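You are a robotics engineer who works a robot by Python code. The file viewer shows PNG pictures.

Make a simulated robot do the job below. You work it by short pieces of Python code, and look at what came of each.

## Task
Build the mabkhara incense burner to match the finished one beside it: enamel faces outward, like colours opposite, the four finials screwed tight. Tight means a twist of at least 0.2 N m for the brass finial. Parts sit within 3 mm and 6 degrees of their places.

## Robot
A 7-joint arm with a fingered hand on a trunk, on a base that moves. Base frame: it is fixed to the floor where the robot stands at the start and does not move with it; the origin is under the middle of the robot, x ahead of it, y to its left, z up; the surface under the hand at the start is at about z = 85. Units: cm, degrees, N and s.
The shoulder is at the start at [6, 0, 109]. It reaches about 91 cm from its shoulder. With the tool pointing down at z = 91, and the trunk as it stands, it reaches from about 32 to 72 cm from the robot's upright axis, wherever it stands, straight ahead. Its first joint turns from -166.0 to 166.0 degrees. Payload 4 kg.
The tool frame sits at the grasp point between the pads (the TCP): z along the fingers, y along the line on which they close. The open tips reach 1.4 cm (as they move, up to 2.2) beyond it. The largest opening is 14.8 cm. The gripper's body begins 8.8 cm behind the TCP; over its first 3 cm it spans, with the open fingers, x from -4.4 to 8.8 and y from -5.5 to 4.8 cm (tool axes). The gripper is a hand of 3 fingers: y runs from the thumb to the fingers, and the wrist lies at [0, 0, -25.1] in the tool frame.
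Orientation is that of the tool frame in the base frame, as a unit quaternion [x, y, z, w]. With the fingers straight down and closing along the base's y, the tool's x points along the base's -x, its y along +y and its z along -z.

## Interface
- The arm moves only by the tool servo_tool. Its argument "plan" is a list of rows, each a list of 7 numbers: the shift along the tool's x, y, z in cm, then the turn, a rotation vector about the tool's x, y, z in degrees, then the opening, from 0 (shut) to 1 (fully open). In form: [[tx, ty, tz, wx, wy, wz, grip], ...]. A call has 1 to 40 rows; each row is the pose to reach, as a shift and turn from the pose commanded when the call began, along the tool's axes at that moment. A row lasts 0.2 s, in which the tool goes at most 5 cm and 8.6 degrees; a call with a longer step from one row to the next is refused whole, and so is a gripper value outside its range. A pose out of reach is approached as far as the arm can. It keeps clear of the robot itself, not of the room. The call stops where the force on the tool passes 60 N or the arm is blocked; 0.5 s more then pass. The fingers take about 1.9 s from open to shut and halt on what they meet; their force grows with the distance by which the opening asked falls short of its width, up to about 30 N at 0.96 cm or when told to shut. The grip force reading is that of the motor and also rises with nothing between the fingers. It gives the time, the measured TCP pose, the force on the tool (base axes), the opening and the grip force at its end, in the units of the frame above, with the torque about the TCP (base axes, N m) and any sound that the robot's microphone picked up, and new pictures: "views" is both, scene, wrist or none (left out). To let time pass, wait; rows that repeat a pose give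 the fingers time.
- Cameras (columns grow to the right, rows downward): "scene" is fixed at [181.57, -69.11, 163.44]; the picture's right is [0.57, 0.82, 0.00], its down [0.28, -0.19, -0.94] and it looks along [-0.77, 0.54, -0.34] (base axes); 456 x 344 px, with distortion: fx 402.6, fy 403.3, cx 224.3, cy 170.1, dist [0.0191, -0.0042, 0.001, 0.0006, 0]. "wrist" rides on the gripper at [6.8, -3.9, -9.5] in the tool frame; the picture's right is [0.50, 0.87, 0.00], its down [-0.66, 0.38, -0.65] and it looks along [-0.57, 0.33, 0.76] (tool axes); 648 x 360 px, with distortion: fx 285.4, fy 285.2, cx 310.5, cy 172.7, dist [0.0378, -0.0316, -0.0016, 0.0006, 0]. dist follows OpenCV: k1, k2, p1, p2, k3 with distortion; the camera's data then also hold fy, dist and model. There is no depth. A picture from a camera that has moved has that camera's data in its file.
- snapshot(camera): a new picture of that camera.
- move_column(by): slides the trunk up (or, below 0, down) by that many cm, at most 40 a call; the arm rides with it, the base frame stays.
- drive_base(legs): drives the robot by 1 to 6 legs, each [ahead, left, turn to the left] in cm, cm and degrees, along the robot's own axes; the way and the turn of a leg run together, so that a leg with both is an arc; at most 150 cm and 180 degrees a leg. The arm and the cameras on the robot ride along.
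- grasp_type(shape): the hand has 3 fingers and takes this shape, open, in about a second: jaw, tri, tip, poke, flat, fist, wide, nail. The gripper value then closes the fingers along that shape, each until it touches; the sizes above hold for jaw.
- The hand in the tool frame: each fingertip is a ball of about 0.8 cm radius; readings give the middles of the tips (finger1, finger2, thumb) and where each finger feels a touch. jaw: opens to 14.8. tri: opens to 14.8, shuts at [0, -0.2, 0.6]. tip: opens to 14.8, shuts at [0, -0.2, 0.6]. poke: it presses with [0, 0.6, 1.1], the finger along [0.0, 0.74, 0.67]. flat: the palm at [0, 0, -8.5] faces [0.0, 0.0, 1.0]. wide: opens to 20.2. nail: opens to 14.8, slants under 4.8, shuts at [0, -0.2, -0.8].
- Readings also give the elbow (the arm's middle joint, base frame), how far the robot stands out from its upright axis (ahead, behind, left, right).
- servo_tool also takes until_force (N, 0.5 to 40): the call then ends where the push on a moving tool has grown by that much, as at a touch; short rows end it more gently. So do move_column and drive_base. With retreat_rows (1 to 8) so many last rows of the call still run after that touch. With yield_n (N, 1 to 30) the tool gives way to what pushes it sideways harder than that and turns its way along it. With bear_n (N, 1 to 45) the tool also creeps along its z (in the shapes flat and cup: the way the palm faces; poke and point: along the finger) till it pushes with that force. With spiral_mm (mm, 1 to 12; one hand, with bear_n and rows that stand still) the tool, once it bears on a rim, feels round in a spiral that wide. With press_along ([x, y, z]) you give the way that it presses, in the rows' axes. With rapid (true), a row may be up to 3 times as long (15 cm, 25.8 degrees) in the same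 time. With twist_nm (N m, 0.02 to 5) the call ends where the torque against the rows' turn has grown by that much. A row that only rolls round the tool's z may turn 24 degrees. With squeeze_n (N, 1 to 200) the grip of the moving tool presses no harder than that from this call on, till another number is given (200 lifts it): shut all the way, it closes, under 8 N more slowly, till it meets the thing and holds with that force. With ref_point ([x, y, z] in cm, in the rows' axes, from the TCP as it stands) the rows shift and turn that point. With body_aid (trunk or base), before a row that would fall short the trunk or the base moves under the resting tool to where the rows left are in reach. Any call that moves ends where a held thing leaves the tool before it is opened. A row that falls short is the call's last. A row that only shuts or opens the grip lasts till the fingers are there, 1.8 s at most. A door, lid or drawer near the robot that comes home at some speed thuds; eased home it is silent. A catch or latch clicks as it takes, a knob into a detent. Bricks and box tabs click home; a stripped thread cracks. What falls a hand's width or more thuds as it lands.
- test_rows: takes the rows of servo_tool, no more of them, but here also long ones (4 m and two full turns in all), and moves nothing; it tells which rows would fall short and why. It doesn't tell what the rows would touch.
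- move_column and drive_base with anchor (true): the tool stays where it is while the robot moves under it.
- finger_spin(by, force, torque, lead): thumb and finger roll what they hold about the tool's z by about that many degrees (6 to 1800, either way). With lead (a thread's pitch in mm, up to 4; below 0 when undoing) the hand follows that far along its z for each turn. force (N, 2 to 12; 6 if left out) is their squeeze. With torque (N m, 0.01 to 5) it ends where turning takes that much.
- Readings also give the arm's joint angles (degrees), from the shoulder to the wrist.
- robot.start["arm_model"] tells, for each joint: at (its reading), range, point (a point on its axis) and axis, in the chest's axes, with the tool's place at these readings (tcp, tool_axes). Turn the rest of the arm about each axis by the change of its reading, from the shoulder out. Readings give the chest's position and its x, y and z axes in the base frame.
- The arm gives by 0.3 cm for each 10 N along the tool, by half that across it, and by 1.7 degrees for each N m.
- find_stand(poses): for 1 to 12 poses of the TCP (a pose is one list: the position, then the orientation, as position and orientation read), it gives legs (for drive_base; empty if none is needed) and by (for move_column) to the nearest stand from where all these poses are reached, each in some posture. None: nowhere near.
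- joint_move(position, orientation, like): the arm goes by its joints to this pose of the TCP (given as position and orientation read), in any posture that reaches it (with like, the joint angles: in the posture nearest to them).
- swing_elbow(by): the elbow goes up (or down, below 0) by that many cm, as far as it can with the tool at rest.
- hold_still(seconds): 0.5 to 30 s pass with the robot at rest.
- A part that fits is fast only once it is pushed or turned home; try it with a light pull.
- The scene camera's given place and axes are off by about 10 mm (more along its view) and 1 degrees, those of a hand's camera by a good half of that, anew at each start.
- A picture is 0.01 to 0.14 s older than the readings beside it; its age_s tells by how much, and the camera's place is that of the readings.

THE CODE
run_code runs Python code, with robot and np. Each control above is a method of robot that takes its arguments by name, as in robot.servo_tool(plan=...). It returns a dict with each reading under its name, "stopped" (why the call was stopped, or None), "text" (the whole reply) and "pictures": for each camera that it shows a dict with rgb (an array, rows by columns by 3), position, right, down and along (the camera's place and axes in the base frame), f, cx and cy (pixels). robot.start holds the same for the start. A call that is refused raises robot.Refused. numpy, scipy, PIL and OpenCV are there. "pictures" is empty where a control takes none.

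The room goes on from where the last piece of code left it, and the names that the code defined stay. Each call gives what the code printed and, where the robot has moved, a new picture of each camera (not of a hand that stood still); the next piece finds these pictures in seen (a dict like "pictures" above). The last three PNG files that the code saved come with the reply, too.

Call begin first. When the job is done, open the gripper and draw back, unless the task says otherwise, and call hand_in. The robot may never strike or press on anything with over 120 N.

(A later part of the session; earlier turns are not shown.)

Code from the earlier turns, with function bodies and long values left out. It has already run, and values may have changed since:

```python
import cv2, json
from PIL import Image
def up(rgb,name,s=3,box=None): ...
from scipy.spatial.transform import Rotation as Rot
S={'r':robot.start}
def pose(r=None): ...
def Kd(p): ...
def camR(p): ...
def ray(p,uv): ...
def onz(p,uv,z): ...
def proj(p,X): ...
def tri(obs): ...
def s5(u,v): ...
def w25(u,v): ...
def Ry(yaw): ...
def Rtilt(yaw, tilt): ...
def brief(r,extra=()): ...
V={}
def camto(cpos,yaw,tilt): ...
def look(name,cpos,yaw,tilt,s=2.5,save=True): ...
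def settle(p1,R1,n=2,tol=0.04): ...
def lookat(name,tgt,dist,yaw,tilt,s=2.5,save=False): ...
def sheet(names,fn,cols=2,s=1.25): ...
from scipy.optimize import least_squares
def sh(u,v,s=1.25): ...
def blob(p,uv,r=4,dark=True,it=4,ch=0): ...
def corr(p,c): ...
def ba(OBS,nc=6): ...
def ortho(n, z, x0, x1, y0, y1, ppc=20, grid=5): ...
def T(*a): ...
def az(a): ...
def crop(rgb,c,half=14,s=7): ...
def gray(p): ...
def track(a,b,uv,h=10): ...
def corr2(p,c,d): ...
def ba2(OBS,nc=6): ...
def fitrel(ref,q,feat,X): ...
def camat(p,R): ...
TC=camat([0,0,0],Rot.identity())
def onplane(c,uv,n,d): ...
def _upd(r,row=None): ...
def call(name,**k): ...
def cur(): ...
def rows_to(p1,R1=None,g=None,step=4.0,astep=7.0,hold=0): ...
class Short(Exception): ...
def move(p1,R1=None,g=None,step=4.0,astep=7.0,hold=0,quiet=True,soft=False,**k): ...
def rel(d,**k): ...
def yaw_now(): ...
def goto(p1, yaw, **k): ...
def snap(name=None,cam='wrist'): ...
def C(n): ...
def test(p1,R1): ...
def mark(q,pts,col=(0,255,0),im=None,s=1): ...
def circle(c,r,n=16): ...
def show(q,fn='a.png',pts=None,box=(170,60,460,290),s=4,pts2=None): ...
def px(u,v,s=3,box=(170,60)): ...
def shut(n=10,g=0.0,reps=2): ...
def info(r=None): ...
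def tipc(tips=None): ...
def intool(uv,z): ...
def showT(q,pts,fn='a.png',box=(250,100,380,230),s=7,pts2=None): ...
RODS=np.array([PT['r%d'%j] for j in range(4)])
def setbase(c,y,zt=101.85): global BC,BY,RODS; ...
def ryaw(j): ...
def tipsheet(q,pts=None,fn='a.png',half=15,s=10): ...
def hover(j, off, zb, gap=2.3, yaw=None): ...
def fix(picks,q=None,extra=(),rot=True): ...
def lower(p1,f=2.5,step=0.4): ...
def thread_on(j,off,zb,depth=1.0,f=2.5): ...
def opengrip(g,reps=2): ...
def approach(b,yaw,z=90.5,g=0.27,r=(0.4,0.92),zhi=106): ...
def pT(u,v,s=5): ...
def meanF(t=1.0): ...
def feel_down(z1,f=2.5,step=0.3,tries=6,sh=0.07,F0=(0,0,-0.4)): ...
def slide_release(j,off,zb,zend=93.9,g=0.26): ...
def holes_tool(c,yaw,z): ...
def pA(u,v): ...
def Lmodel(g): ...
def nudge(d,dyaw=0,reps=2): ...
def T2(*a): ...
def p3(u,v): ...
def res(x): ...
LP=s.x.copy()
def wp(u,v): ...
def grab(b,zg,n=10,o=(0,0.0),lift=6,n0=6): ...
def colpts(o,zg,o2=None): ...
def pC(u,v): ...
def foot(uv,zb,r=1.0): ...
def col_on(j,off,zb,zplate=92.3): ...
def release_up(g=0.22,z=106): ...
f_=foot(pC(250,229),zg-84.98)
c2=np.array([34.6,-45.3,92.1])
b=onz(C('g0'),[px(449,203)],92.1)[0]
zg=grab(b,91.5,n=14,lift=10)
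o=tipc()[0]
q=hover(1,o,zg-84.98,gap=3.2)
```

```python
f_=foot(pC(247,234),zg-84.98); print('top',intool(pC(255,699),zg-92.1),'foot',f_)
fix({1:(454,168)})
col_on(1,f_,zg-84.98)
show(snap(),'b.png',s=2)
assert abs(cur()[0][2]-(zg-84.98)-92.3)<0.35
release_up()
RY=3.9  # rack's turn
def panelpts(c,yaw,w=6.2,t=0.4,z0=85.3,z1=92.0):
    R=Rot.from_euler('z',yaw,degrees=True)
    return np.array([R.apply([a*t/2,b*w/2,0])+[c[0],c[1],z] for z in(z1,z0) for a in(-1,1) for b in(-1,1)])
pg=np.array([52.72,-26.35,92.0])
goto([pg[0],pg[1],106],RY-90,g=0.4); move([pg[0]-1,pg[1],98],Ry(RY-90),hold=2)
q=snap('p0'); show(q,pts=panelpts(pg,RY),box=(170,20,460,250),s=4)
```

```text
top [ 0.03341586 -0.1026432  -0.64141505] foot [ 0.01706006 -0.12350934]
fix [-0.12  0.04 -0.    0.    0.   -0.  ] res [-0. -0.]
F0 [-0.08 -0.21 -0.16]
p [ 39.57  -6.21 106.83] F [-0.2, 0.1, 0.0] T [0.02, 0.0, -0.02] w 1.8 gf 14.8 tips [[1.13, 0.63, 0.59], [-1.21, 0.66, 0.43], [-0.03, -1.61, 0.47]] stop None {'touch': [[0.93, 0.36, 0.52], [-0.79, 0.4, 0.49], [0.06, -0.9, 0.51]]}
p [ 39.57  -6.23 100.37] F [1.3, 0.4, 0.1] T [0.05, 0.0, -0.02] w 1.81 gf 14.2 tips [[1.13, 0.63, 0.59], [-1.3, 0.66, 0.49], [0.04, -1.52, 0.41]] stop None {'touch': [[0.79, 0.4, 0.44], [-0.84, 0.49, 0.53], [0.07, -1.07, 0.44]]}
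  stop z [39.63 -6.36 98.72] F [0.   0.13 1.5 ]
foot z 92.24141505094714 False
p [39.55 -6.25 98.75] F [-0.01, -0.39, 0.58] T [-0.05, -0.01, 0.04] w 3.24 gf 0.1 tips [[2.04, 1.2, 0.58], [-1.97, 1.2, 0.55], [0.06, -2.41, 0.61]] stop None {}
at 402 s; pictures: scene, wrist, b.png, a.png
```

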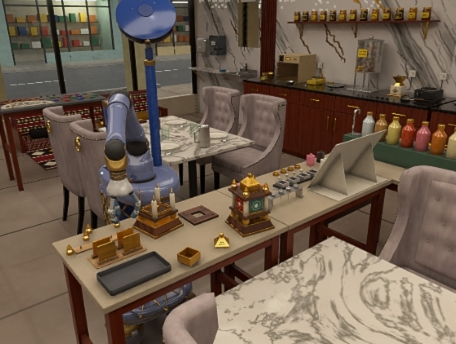

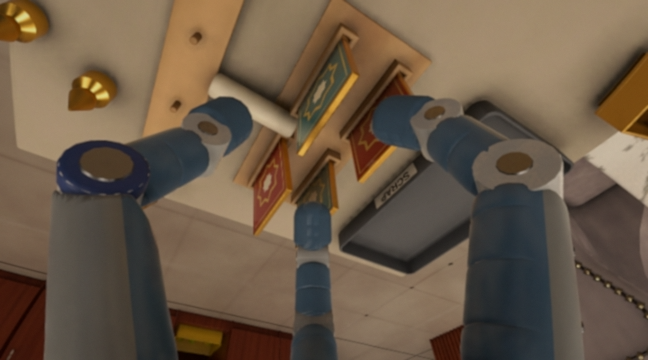

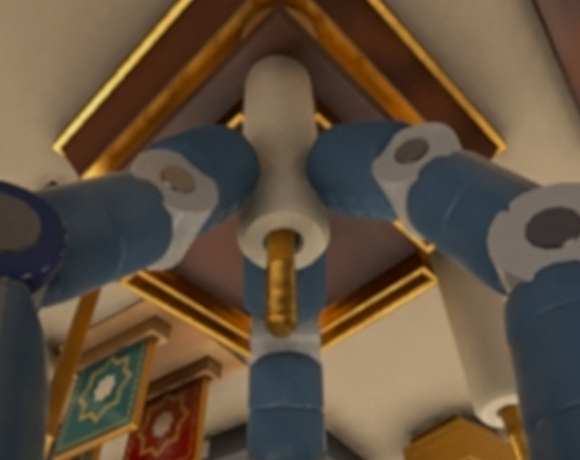

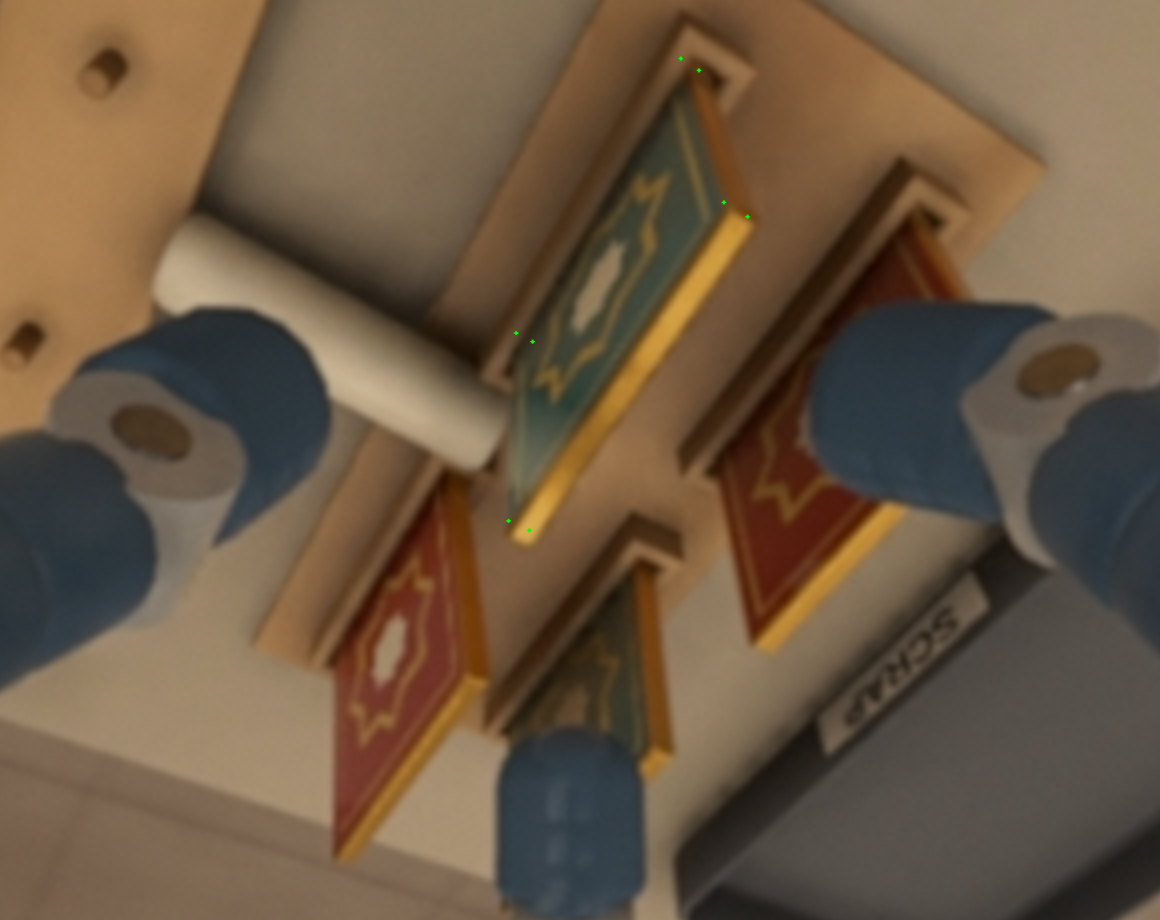

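```python
def p4(u,v): return px(u,v,4,(170,20))
print('near top',T2(('p0',p4(741,213)),('v1',wp(871,579)),('s1',wp(1029,455)),('v2',wp(383,536))))
print('far top',T2(('p0',p4(520,541)),('v1',wp(743,587)),('s1',wp(867,466)),('s2',wp(782,462))))
for z in(92.0,92.15): print(onz(C('p0'),[p4(727,205),p4(755,221),p4(510,535),p4(531,546)],z).round(2))
print('slot corners',T2(('p0',p4(690,31)),('s1',wp(1000,384)),('v1',wp(867,529))))
print(onz(C('p0'),[p4(690,31),p4(756,72),p4(692,80),p4(712,88),p4(481,378),p4(916,175),p4(969,212),p4(688,478)],86.6).round(2))
print(onz(C('p0'),[p4(683,12),p4(1046,165),p4(254,648),p4(903,157)],85.4).round(2))
```

```text
near top (array([ 52.46, -23.27,  92.21]), [[-1.7, 0.2], [0.3, 0.6], [-0.1, 0.1], [0.4, -0.1]])
far top (array([ 52.97, -29.51,  92.01]), [[-0.4, -3.0], [-1.4, 1.7], [-0.3, -0.2], [0.5, 0.8]])
[[ 52.38 -23.28  92.  ]
 [ 52.84 -23.23  92.  ]
 [ 52.92 -29.7   92.  ]
 [ 53.35 -29.7   92.  ]]
[[ 52.33 -23.24  92.15]
 [ 52.79 -23.2   92.15]
 [ 52.87 -29.6   92.15]
 [ 53.29 -29.6   92.15]]
slot corners (array([ 51.94, -22.68,  86.07]), [[-0.4, -0.9], [-0.1, 0.7], [-0.2, -0.2]])
[[ 51.87 -22.64  86.6 ]
 [ 53.21 -22.51  86.6 ]
 [ 52.38 -23.22  86.6 ]
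 [ 52.75 -23.13  86.6 ]
 [ 52.35 -30.13  86.6 ]
 [ 56.78 -22.23  86.6 ]
 [ 58.1  -22.17  86.6 ]
 [ 57.43 -29.71  86.6 ]]
[[ 51.86 -22.64  85.4 ]
 [ 59.28 -20.88  85.4 ]
 [ 51.87 -40.83  85.4 ]
 [ 56.89 -22.28  85.4 ]]
at 402 s; pictures: none, as the robot has not moved
```

```python
pg=np.array([52.82,-26.41,92.15]); RY=4.4
move([pg[0]+0.3,pg[1],95],Ry(RY-90),g=0.27,hold=1); snap()
zg=grab(pg,91.65,n=16,o=(0,-0.3),lift=5); 
rel([0,0,8],hold=2); q=snap('h2'); info()
def panT(x,zg,w=6.4,t=0.4,h=6.7,ztop=92.15):
    # x: dx,dy,dz of the top edge's middle, rx,ry,rz (deg), in the tool frame
    R=Rot.from_rotvec(x[3:6],degrees=True)
    return np.array([R.apply([a*w/2,b*t/2,z])+[x[0],x[1],zg-ztop+x[2]] for z in(0,h) for a in(1,-1) for b in(-1,1)])
showT(q,panT([0,-0.3,0,0,0,0],zg),'a.png',box=(240,30,400,240),s=5)
```

```text
p [ 53.17 -26.48  91.72] F [-0.31, 0.03, -0.16] T [-0.02, 0.06, -0.02] w 0.38 gf 16.4 tips [[0.52, 0.53, 0.44], [-0.64, 0.45, 0.55], [-0.02, -1.07, 0.62]] stop None {'touch': [None, None, [0.03, -0.56, 0.6]]}
p [ 53.27 -26.54  96.79] F [-0.17, 0.23, -0.18] T [-0.01, 0.0, -0.02] w 0.35 gf 16.3 tips [[0.52, 0.53, 0.44], [-0.64, 0.45, 0.55], [-0.02, -1.0, 0.54]] stop None {'touch': [None, None, [-0.06, -0.56, 0.66]]}
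p [ 53.23 -26.54 104.74] F [-0.47, -0.22, 0.04] T [-0.03, 0.05, 0.02] w 0.35 gf 16.3 tips [[0.52, 0.53, 0.44], [-0.64, 0.45, 0.55], [-0.02, -1.0, 0.54]] stop None {'touch': [None, None, [0.03, -0.45, 0.53]]}
at 411 s; pictures: scene, wrist, a.png
```

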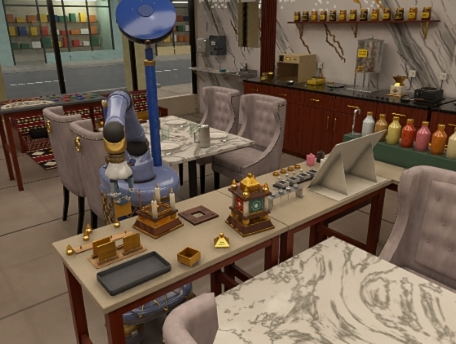

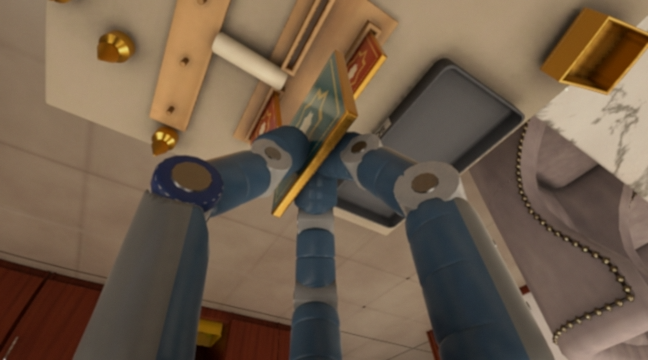

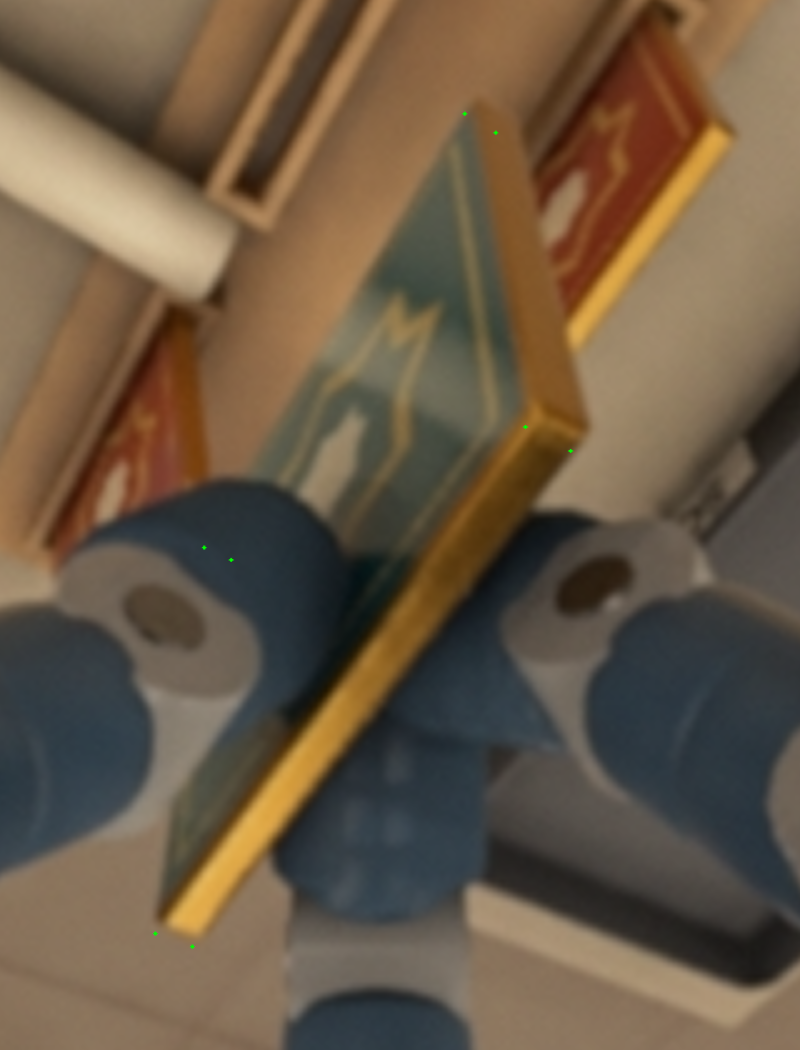

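```python
def pP(u,v): return px(u,v,5,(240,30))
def fitpanel(picks,zg,edge=None,h=None,w=6.4):
    idx=list(picks); uv=np.array([pP(*picks[i]) for i in idx])
    def res(x):
        P=panT(x,zg,w=x[7],h=x[6]); U=proj(TC,P); e=[]
        if edge is not None:
            a,b=U[4],U[6]; n=np.array([-(b-a)[1],(b-a)[0]]); n/=np.linalg.norm(n); e=[(np.array(pP(*edge))-a)@n/0.4]
        return np.r_[((U[idx]-uv)/0.4).ravel(),e,x[2]/0.1,x[4]/0.4,(x[6]-(h or 6.7))/(0.03 if h else 0.5),(x[7]-w)/0.03]
    s=least_squares(res,[0,-0.3,0,0,0,0,6.7,6.4]); print('panel',s.x.round(2),'res',(s.fun*0.4).round(1)); return s.x
X=fitpanel({0:(538,403),1:(588,428),2:(160,922),3:(199,937),4:(476,100),5:(508,117)},zg,edge=(255,475))
showT(q,panT(X,zg,w=X[7],h=X[6]),'a.png',box=(240,30,400,240),s=4)
```

```text
panel [ 0.23 -0.33 -0.05 -0.38 -0.02 -0.11  6.59  6.4 ] res [ 0.3 -0.  -0.5 -0.1  0.3  0.2  0.  -0.1  0.3 -0.1  0.2  0.3 -0.5 -0.2
 -0.  -0.1  0.1]
at 411 s; pictures: a.png
```

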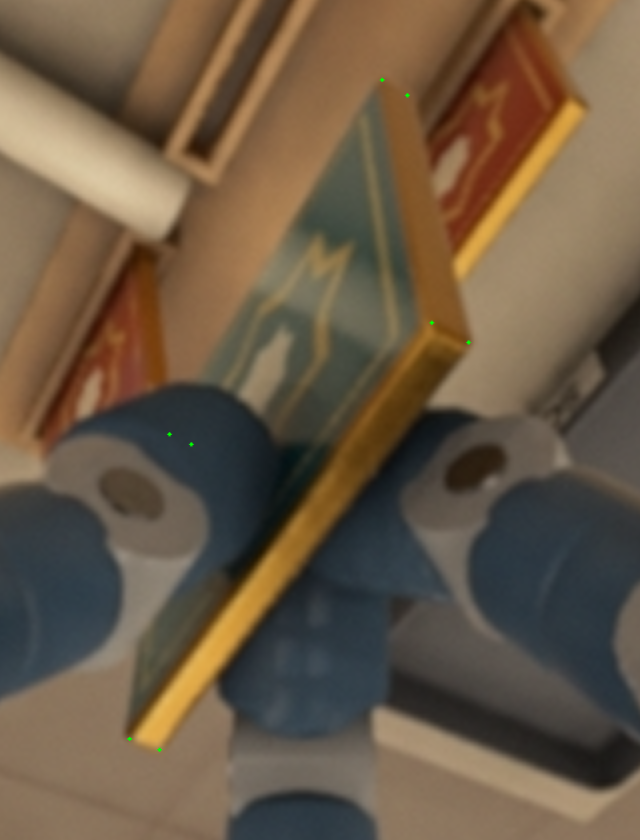

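```python
def slotpts(k,LP_=None):
    P=LP if LP_ is None else LP_
    R=Rot.from_euler('z',P[5]+90*k,degrees=True)
    return R.apply([[d,a,1.04] for d in(5.14,4.0) for a in(-3.54,3.54)])+P[:3]
def platepts(P=None):
    P=LP if P is None else P
    return np.r_[np.concatenate([slotpts(k,P) for k in range(4)]),Rot.from_euler('z',P[5],degrees=True).apply([[a*6.17,b*6.17,0] for a in(-1,1) for b in(-1,1)])+P[:3]]
def panel_target(k,X,zg,zbot):
    P=panT(X,zg,w=X[7],h=X[6]); bm=P[4:].mean(0)
    yaw=LP[5]+90*k+90+X[5]; R=Ry(yaw)
    c=LP[:3]+az(LP[5]+90*k)*4.57; c[2]=zbot
    return c-R.apply(bm),yaw,bm
def panel_hover(k,X,zg):
    t,yaw,bm=panel_target(k,X,zg,103.0)
    c=cur()[0]; move([c[0],c[1],t[2]+1],None)
    goto(t+[0,0,1],yaw); move(t,Ry(yaw),hold=1); snap('ph0'); move(t-[0,0,0.5],Ry(yaw),hold=1); snap()
    t,yaw,bm=panel_target(k,X,zg,94.3)
    r=move(t,None,step=0.5,until_force=3); info(); print(yaw_now(),yaw,S['r']['joint angles'])
    q=snap('hv'); print((cur()[0]-t).round(2))
    show(q,pts=np.r_[platepts(),RODS],box=(200,0,480,240),s=4.5)
panel_hover(0,X,zg)
```

```text
p [ 49.19  -8.44 100.37] F [0.1, 0.1, -0.7] T [0.0, -0.03, 0.04] w 0.35 gf 15.5 tips [[0.52, 0.53, 0.44], [-0.64, 0.45, 0.55], [-0.02, -1.0, 0.54]] stop None {'touch': [None, None, [0.0, -0.62, 0.59]]}
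103.80730212753964 103.7039317147867 [1.9, 19.9, -11.6, 102.5, 5.0, 58.1, 150.8]
[ 0.01 -0.01 -0.04]
at 423 s; pictures: scene, wrist, a.png
```

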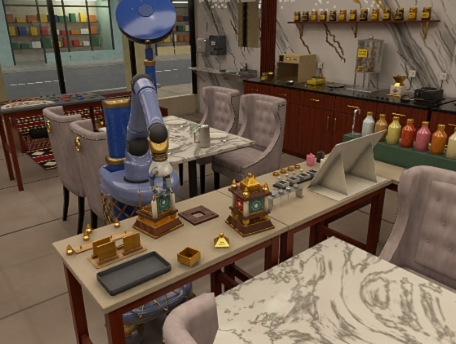

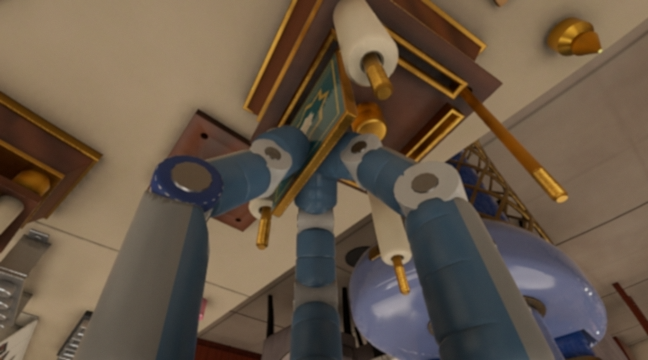

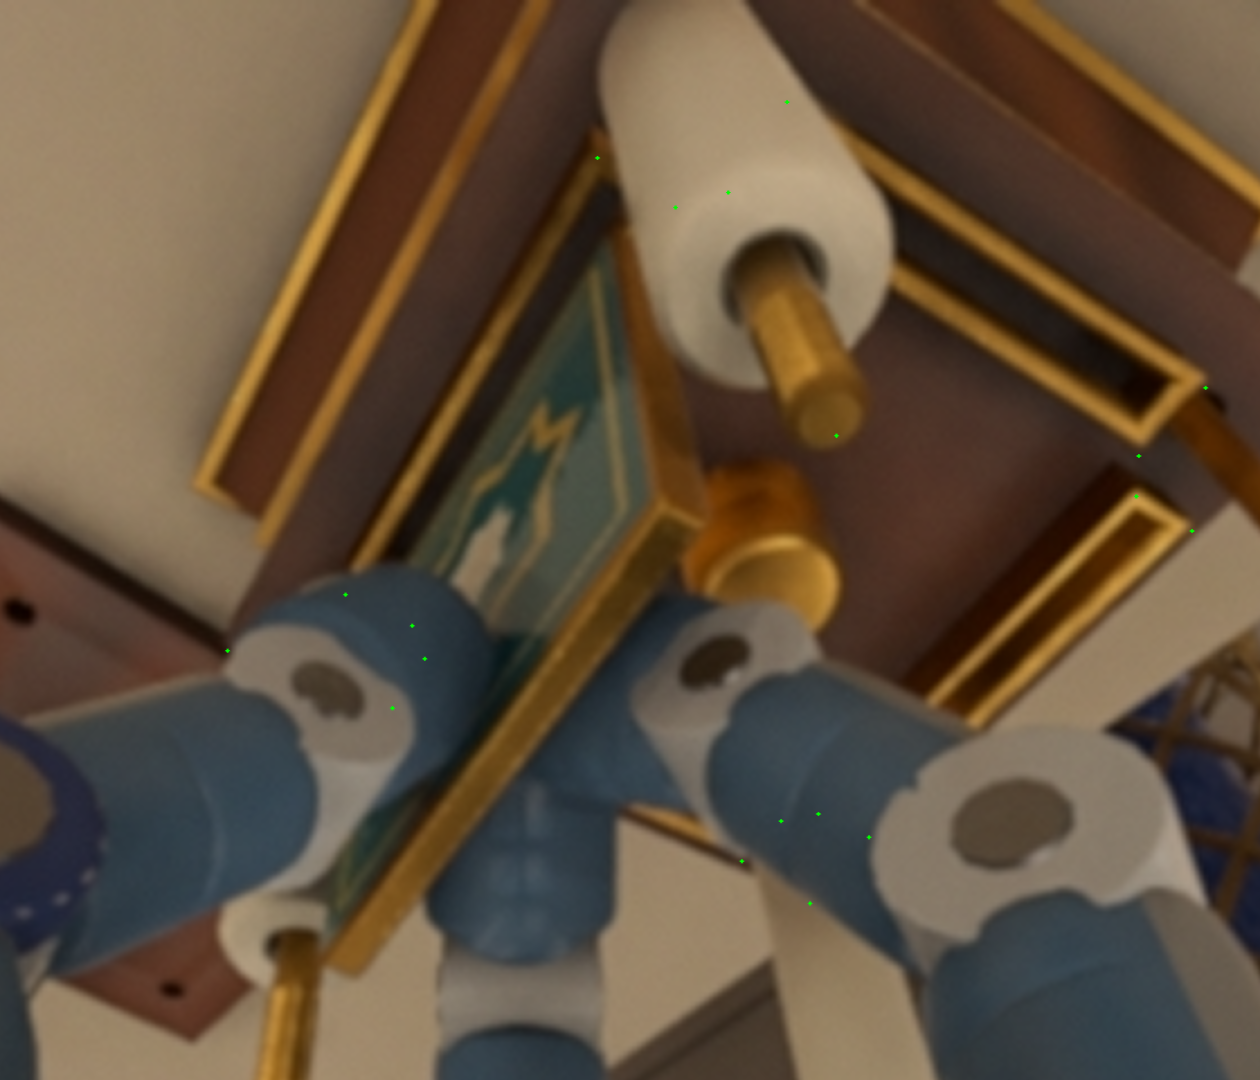

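```python
def p45(u,v): return px(u,v,4.5,(200,0))
def fixnear(pairs,pts,conv,q=None):
    # pairs: (predicted place in the shown picture, true place in the shown picture)
    q=q or V['hv']; U=proj(C(q),pts); ex=[]
    for a,b in pairs:
        j=np.argmin(np.linalg.norm(U-conv(*a),axis=1)); ex.append((pts[j],conv(*b)))
    q['cs']=(1,1); q['pts']=[]; q['ct']=[]
    return fix({},q,extra=ex)
fixnear([((1205,387),(1207,376)),((1139,456),(1141,445)),((1136,496),(1137,487)),((1192,531),(1194,522)),((597,158),(600,146))],platepts(),p45)
def panel_in(k,X,zg):
    t,yaw,bm=panel_target(k,X,zg,93.9); print('corr',(t-cur()[0]).round(2))
    move(t,None,step=0.3,hold=1); F0=meanF(1)
    ok=feel_down(t[2]-2.0,2.5,0.2,tries=5,F0=F0)
    zb=cur()[0][2]-bm[2]; print('panel bottom z',zb,ok); return zb
zb=panel_in(0,X,zg)
q=snap('pin'); show(q,box=(200,0,480,240),s=3.5)
```

```text
fix [-0.05  0.1   0.08 -0.01  0.01  0.  ] res [ 0.1  0.2 -0.1  0.2  0.2 -0.1 -0.1 -0.2 -0.2 -0. ]
corr [ 0.05 -0.08 -0.44]
  stop z [49.27 -8.68 99.78] F [ 0.05 -0.35  1.45]
panel bottom z 93.66912217345255 False
at 427 s; pictures: scene, wrist, a.png
```

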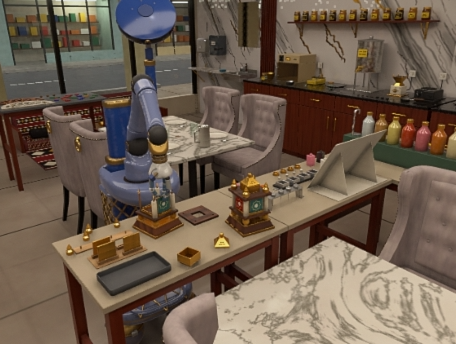

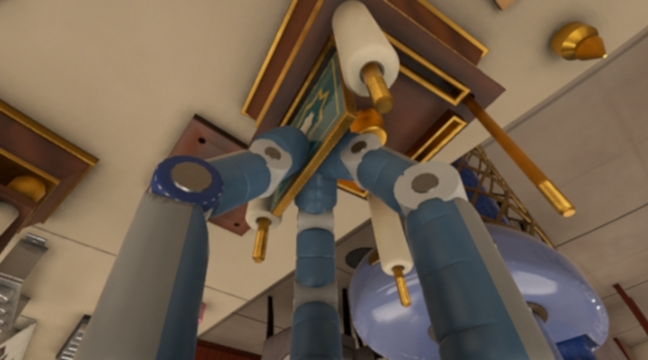

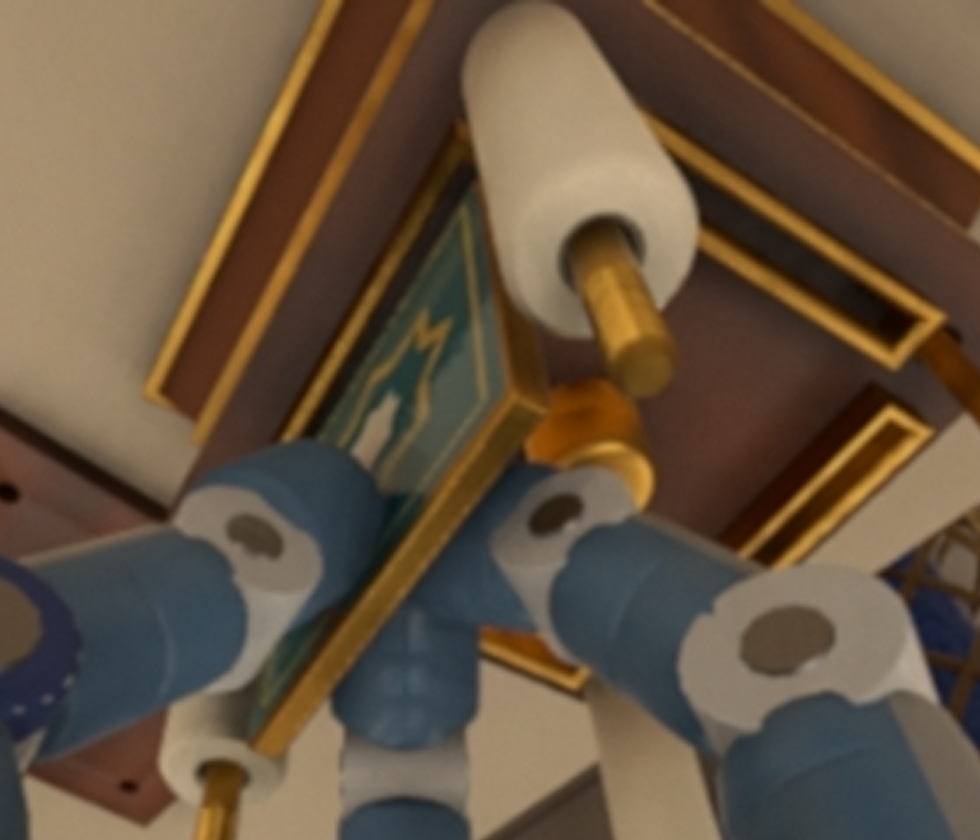

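```python
q=V['pin']; c=C(q)
def slotview(q,k,z=93.35,fn='a.png',ppc=110,dr=(3.2,6.6),ar=(-4.6,4.6)):
    c=C(q); a=LP[5]+90*k; ds=np.arange(dr[0],dr[1],1/ppc); ts=np.arange(ar[0],ar[1],1/ppc)
    D,Tt=np.meshgrid(ds,ts,indexing='ij'); P=LP[:3]+D[...,None]*az(a)+Tt[...,None]*az(a+90); P[...,2]=z
    uv=proj(c,P.reshape(-1,3)).reshape(D.shape+(2,)).astype(np.float32)
    im=cv2.remap(c['rgb'],uv[...,0],uv[...,1],cv2.INTER_CUBIC); im=np.clip(255*(im/255.)**0.7,0,255).astype(np.uint8)
    for d in(4.0,4.37,4.77,5.14):
        for t in np.arange(-3.5,3.6,0.5): cv2.circle(im,(int((t-ar[0])*ppc),int((d-dr[0])*ppc)),2,(0,255,0) if d in(4.0,5.14) else (255,0,255),-1)
    if fn: Image.fromarray(im).save(fn)
    return im
Image.fromarray(np.vstack([slotview(q,0,fn=None),slotview(V['L1'],0,fn=None),slotview(V['L1'],2,fn=None)])).save('a.png')
print(cur()[0],cur()[1].apply([0,0,1]))
```

```text
[49.17172889 -8.59585038 99.80558346] [ 0.00319815  0.00605121 -0.99997658]
at 427 s; pictures: a.png
```

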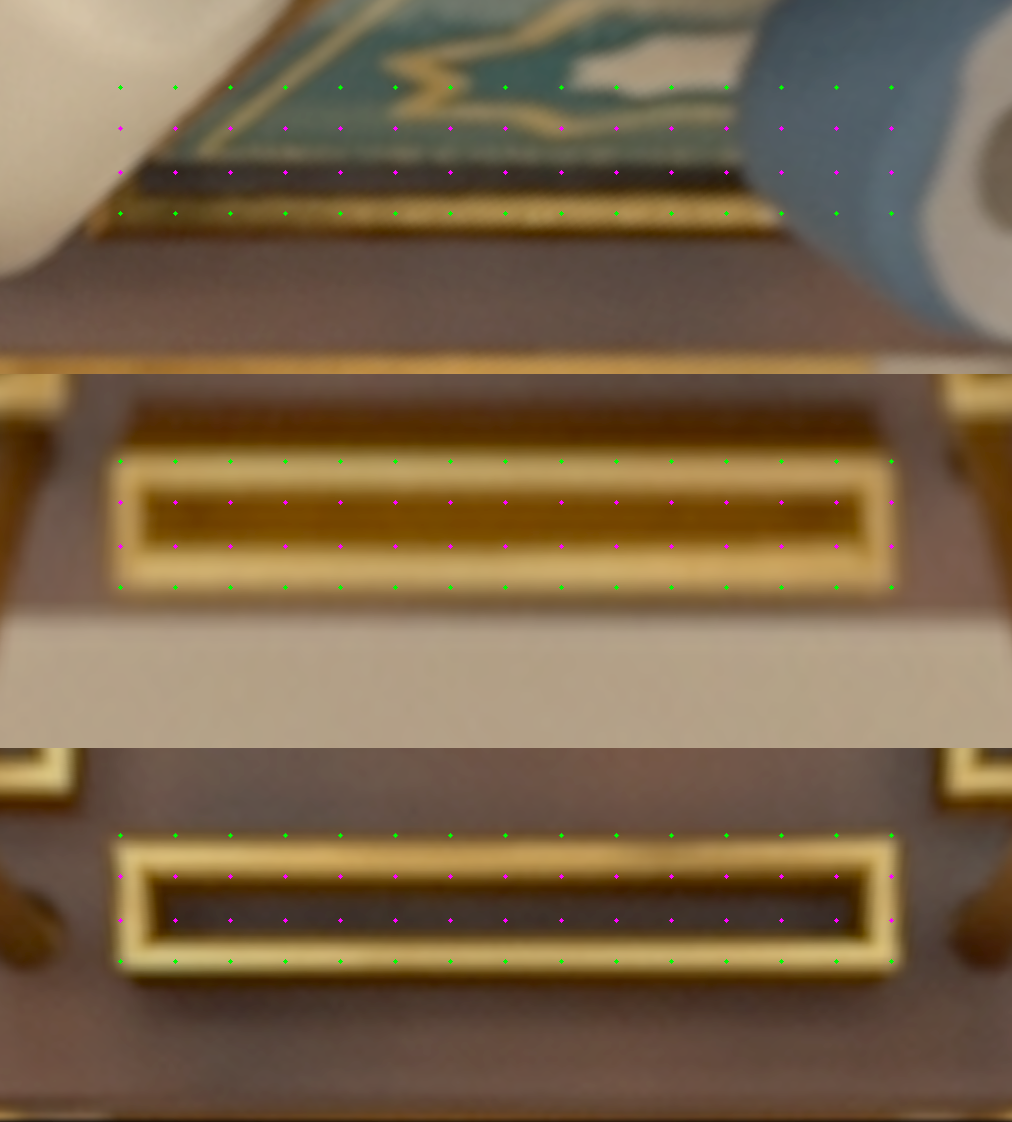

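```python
a=LP[5]
nudge([0,0,0.25]); nudge(az(a)*0.2-az(a+90)*0.08); F0=meanF(1)
bm=panel_target(0,X,zg,93)[2]
ok=feel_down(cur()[0][2]-1.8,2.5,0.2,tries=5,F0=F0); print('bottom',cur()[0][2]-bm[2],ok)
q=snap('pin'); slotview(q,0)
```

```text
stop z [49.61 -8.57 98.74] F [0.06 0.22 0.41]
  stop z [49.58 -8.58 98.74] F [-0.38  1.21  1.71]
  stop z [49.48 -8.69 98.74] F [-0.03  1.13  1.79]
  stop z [49.44 -8.7  98.74] F [0.08 0.2  1.57]
bottom 92.62912217345254 False
at 439 s; pictures: scene, wrist, a.png
```

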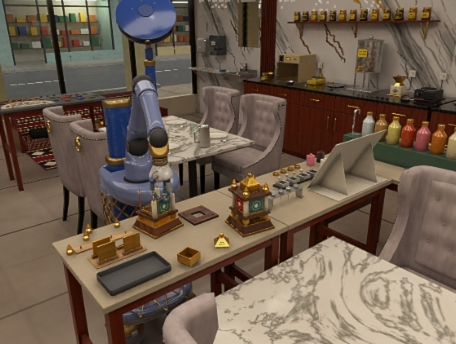

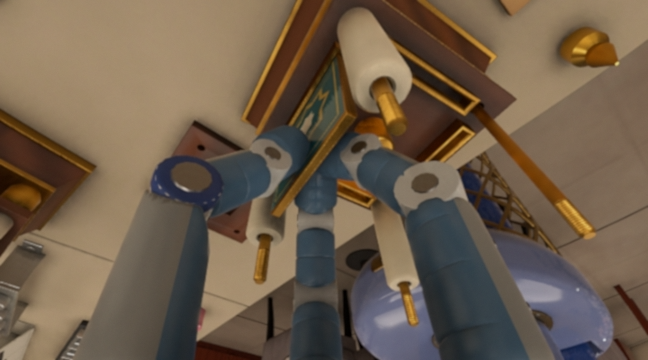

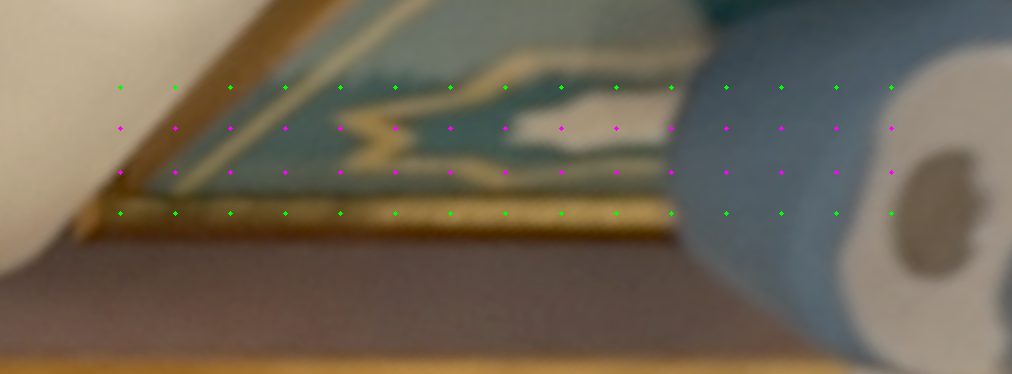

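```python
opengrip(0.2,3); info(); q=snap('prel')
p=cur()[0]; r=move([p[0],p[1],104.5],None,step=1.0,until_force=4,hold=1); info()
q=snap('pr1')
def placed(k,top=99.2):
    return panelpts(LP[:3]+az(LP[5]+90*k)*4.6,LP[5]+90*k,w=6.4,z0=93.35,z1=top)
show(q,'b.png',pts=placed(0),box=(200,0,480,240),s=3.5)
pr=np.array([54.29,-35.81,92.1]); RY=3.7
rel([0,0,2]); goto([pr[0],pr[1],106],RY-90,g=0.4); move([pr[0]-1,pr[1],98],Ry(RY-90),hold=2)
q=snap('p0'); show(q,pts=panelpts(pr,RY,w=6.4,z1=92.1)[:4],box=(170,20,460,250),s=4)
```

```text
p [49.41 -8.65 98.77] F [0.01, 0.04, 0.47] T [0.01, 0.01, 0.0] w 3.0 gf 0.0 tips [[1.86, 1.23, 0.54], [-1.85, 1.15, 0.63], [-0.09, -2.32, 0.59]] stop None {}
p [ 49.46  -8.61 104.54] F [-0.3, 0.7, -0.1] T [0.01, 0.01, -0.03] w 2.99 gf 0.0 tips [[1.86, 1.23, 0.54], [-1.85, 1.15, 0.63], [-0.09, -2.32, 0.59]] stop None {}
at 451 s; pictures: scene, wrist, b.png, a.png
```

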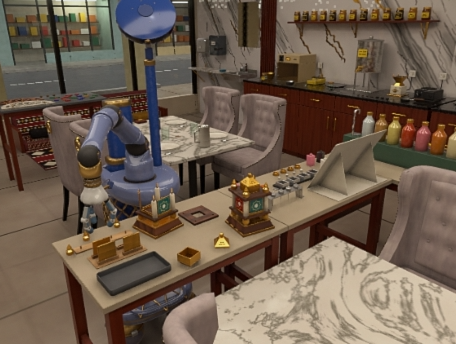

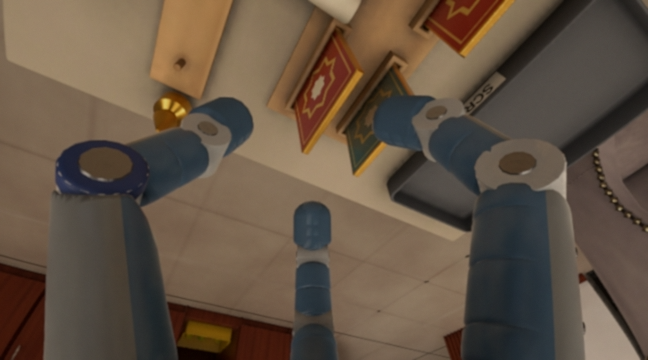

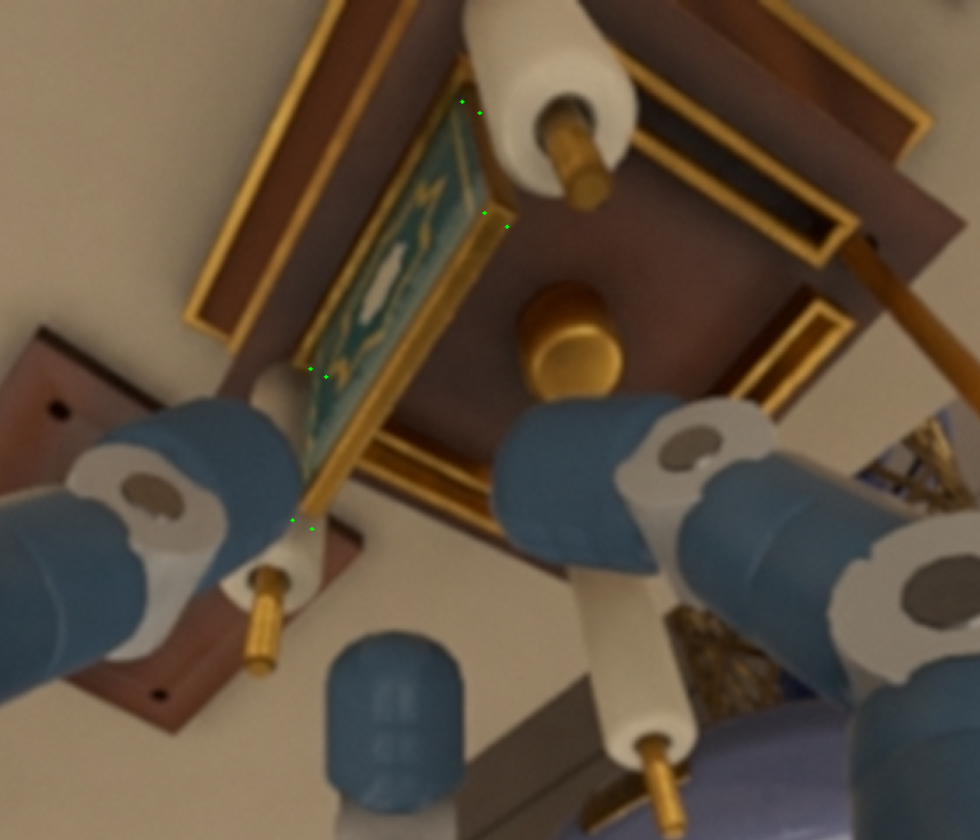

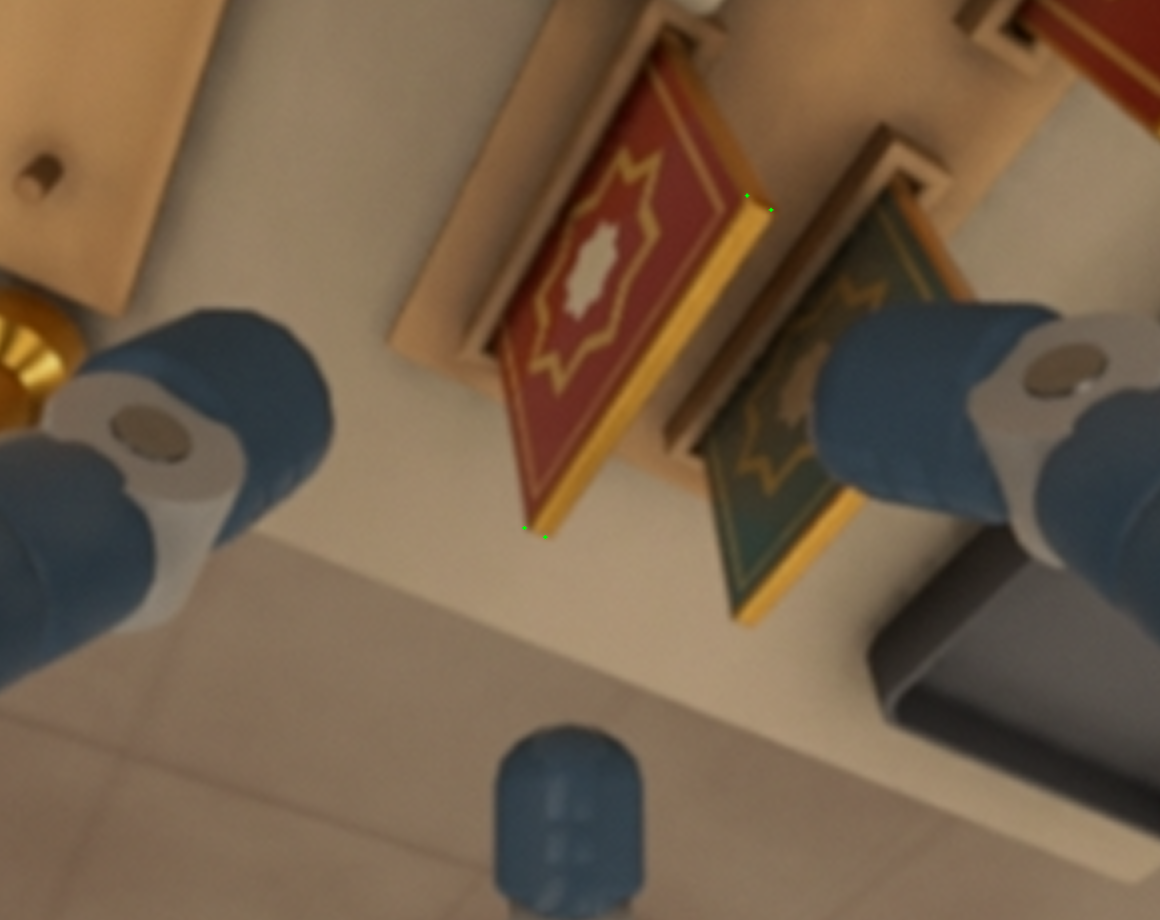

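```python
print(onz(C('p0'),[p4(660,50),p4(677,42),p4(662,0),p4(727,32),p4(463,355)],86.2).round(2))
R=Ry(RY-90); n_=az(RY)
t=pr-R.apply([0,-0.3,0])-n_*0.12
move([t[0],t[1],95],R,g=0.27,hold=1); snap()
r=move([t[0],t[1],91.65],None,step=1,until_force=4); assert not r['stopped']
opengrip(0.1,2)
move(cur()[0]-n_*0.68,None,step=0.2,hold=1); info()
shut(6,reps=4); shut(16,reps=4); zg=cur()[0][2]; info(); snap('h0')
r=rel([0,0,2.5],step=0.5,until_force=5); info()
rel([0,0,10],hold=2); q=snap('h2')
showT(q,panT([0,-0.3,0,0,0,0],zg,h=6.9),'a.png',box=(240,30,400,240),s=5)
```

```text
[[ 53.1  -32.85  86.2 ]
 [ 53.27 -32.59  86.2 ]
 [ 52.67 -32.21  86.2 ]
 [ 53.9  -32.    86.2 ]
 [ 53.13 -39.73  86.2 ]]
p [ 53.89 -35.88  91.61] F [-0.5, 0.8, 0.5] T [0.0, -0.01, 0.05] w 1.46 gf 1.1 tips [[1.16, 0.6, 0.51], [-0.88, 0.59, 0.44], [0.02, -1.42, 0.53]] stop None {'touch': [None, [-1.03, -0.09, 0.44], [-0.03, -0.61, 0.48]]}
p [ 53.89 -35.93  91.64] F [-0.28, -0.22, 0.35] T [0.0, 0.03, -0.02] w 0.99 gf 15.8 tips [[0.57, 0.4, 0.3], [-0.5, 0.44, 0.31], [0.04, -1.12, 0.51]] stop None {'touch': [[0.44, 0.09, 0.3], [-0.31, 0.1, 0.23], [0.06, -0.56, 0.48]]}
p [ 53.95 -35.9   94.2 ] F [-0.4, -0.4, -1.5] T [0.0, 0.0, -0.03] w 0.88 gf 16.3 tips [[0.57, 0.4, 0.3], [-0.5, 0.43, 0.42], [0.04, -1.12, 0.51]] stop None {'touch': [[0.39, 0.09, 0.39], [-0.3, 0.04, 0.48], [-0.08, -0.7, 0.51]]}
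at 462 s; pictures: scene, wrist, a.png
```

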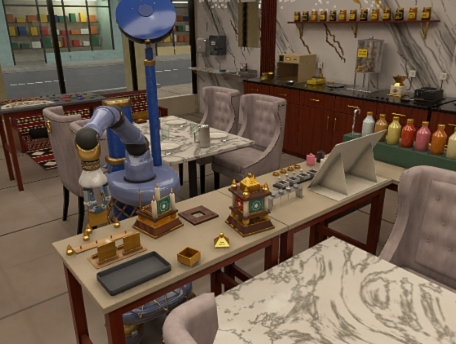

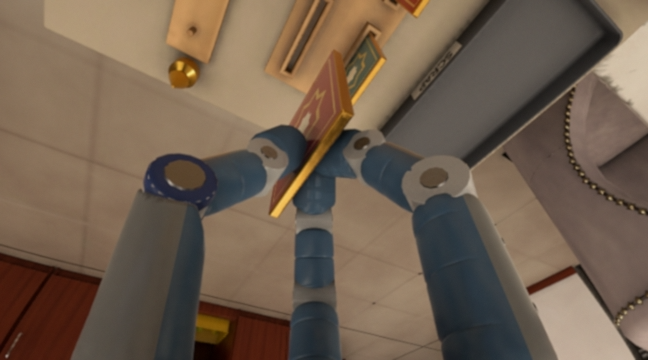

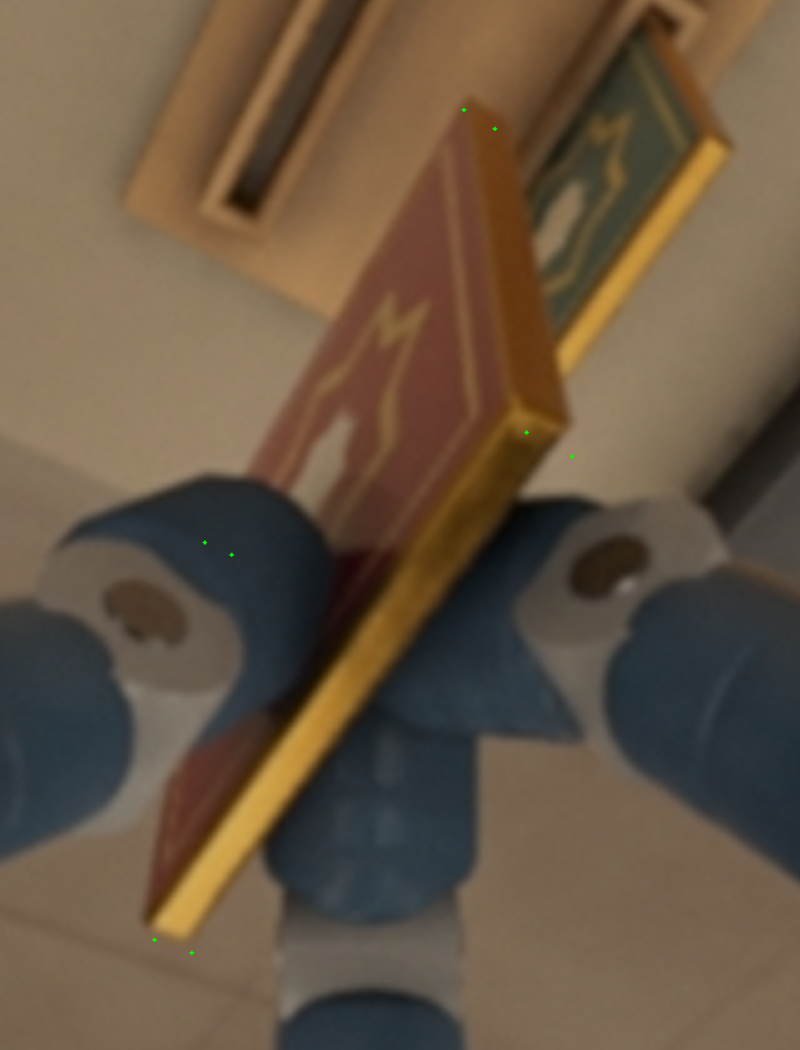

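```python
_=fitpanel({0:(538,403),1:(588,428),2:(160,922),3:(199,937),4:(476,100),5:(508,117)},91.72,edge=(255,475),h=6.85)
X=fitpanel({0:(517,401),1:(568,424),2:(146,926),3:(186,941),4:(468,97),5:(500,114)},zg,edge=(248,476),h=6.85)
print('fix LP by', az(LP[5])*0.1-az(LP[5]+90)*0.1)
panel_hover(1,X,zg)
slotview(V['hv'],1,fn='b.png')
```

```text
panel [ 0.2  -0.32 -0.01 -0.82 -0.38  0.03  6.85  6.4 ] res [ 0.3 -0.  -0.6 -0.   0.3  0.2 -0.  -0.   0.4 -0.2  0.1  0.3 -0.5 -0.
 -0.4 -0.1  0. ]
panel [ 0.19 -0.47 -0.04 -1.32 -0.25 -0.44  6.85  6.4 ] res [ 0.3 -0.2 -0.5  0.2  0.3  0.2 -0.1 -0.1  0.2 -0.2  0.1  0.2 -0.3 -0.1
 -0.3 -0.   0.1]
fix LP by [ 0.1209897  -0.07322221  0.        ]
p [ 43.94  -5.6  100.7 ] F [0.6, 0.0, -0.7] T [-0.02, 0.0, -0.01] w 0.93 gf 16.1 tips [[0.58, 0.41, 0.2], [-0.54, 0.41, 0.35], [0.02, -1.1, 0.54]] stop None {'touch': [None, None, [0.01, -0.66, 0.45]]}
-167.02844736997412 193.37584861557232 [14.3, 10.9, 6.7, 114.2, -1.7, 55.2, 70.2]
[ 0.02 -0.03  0.12]
at 471 s; pictures: scene, wrist, a.png, b.png
```

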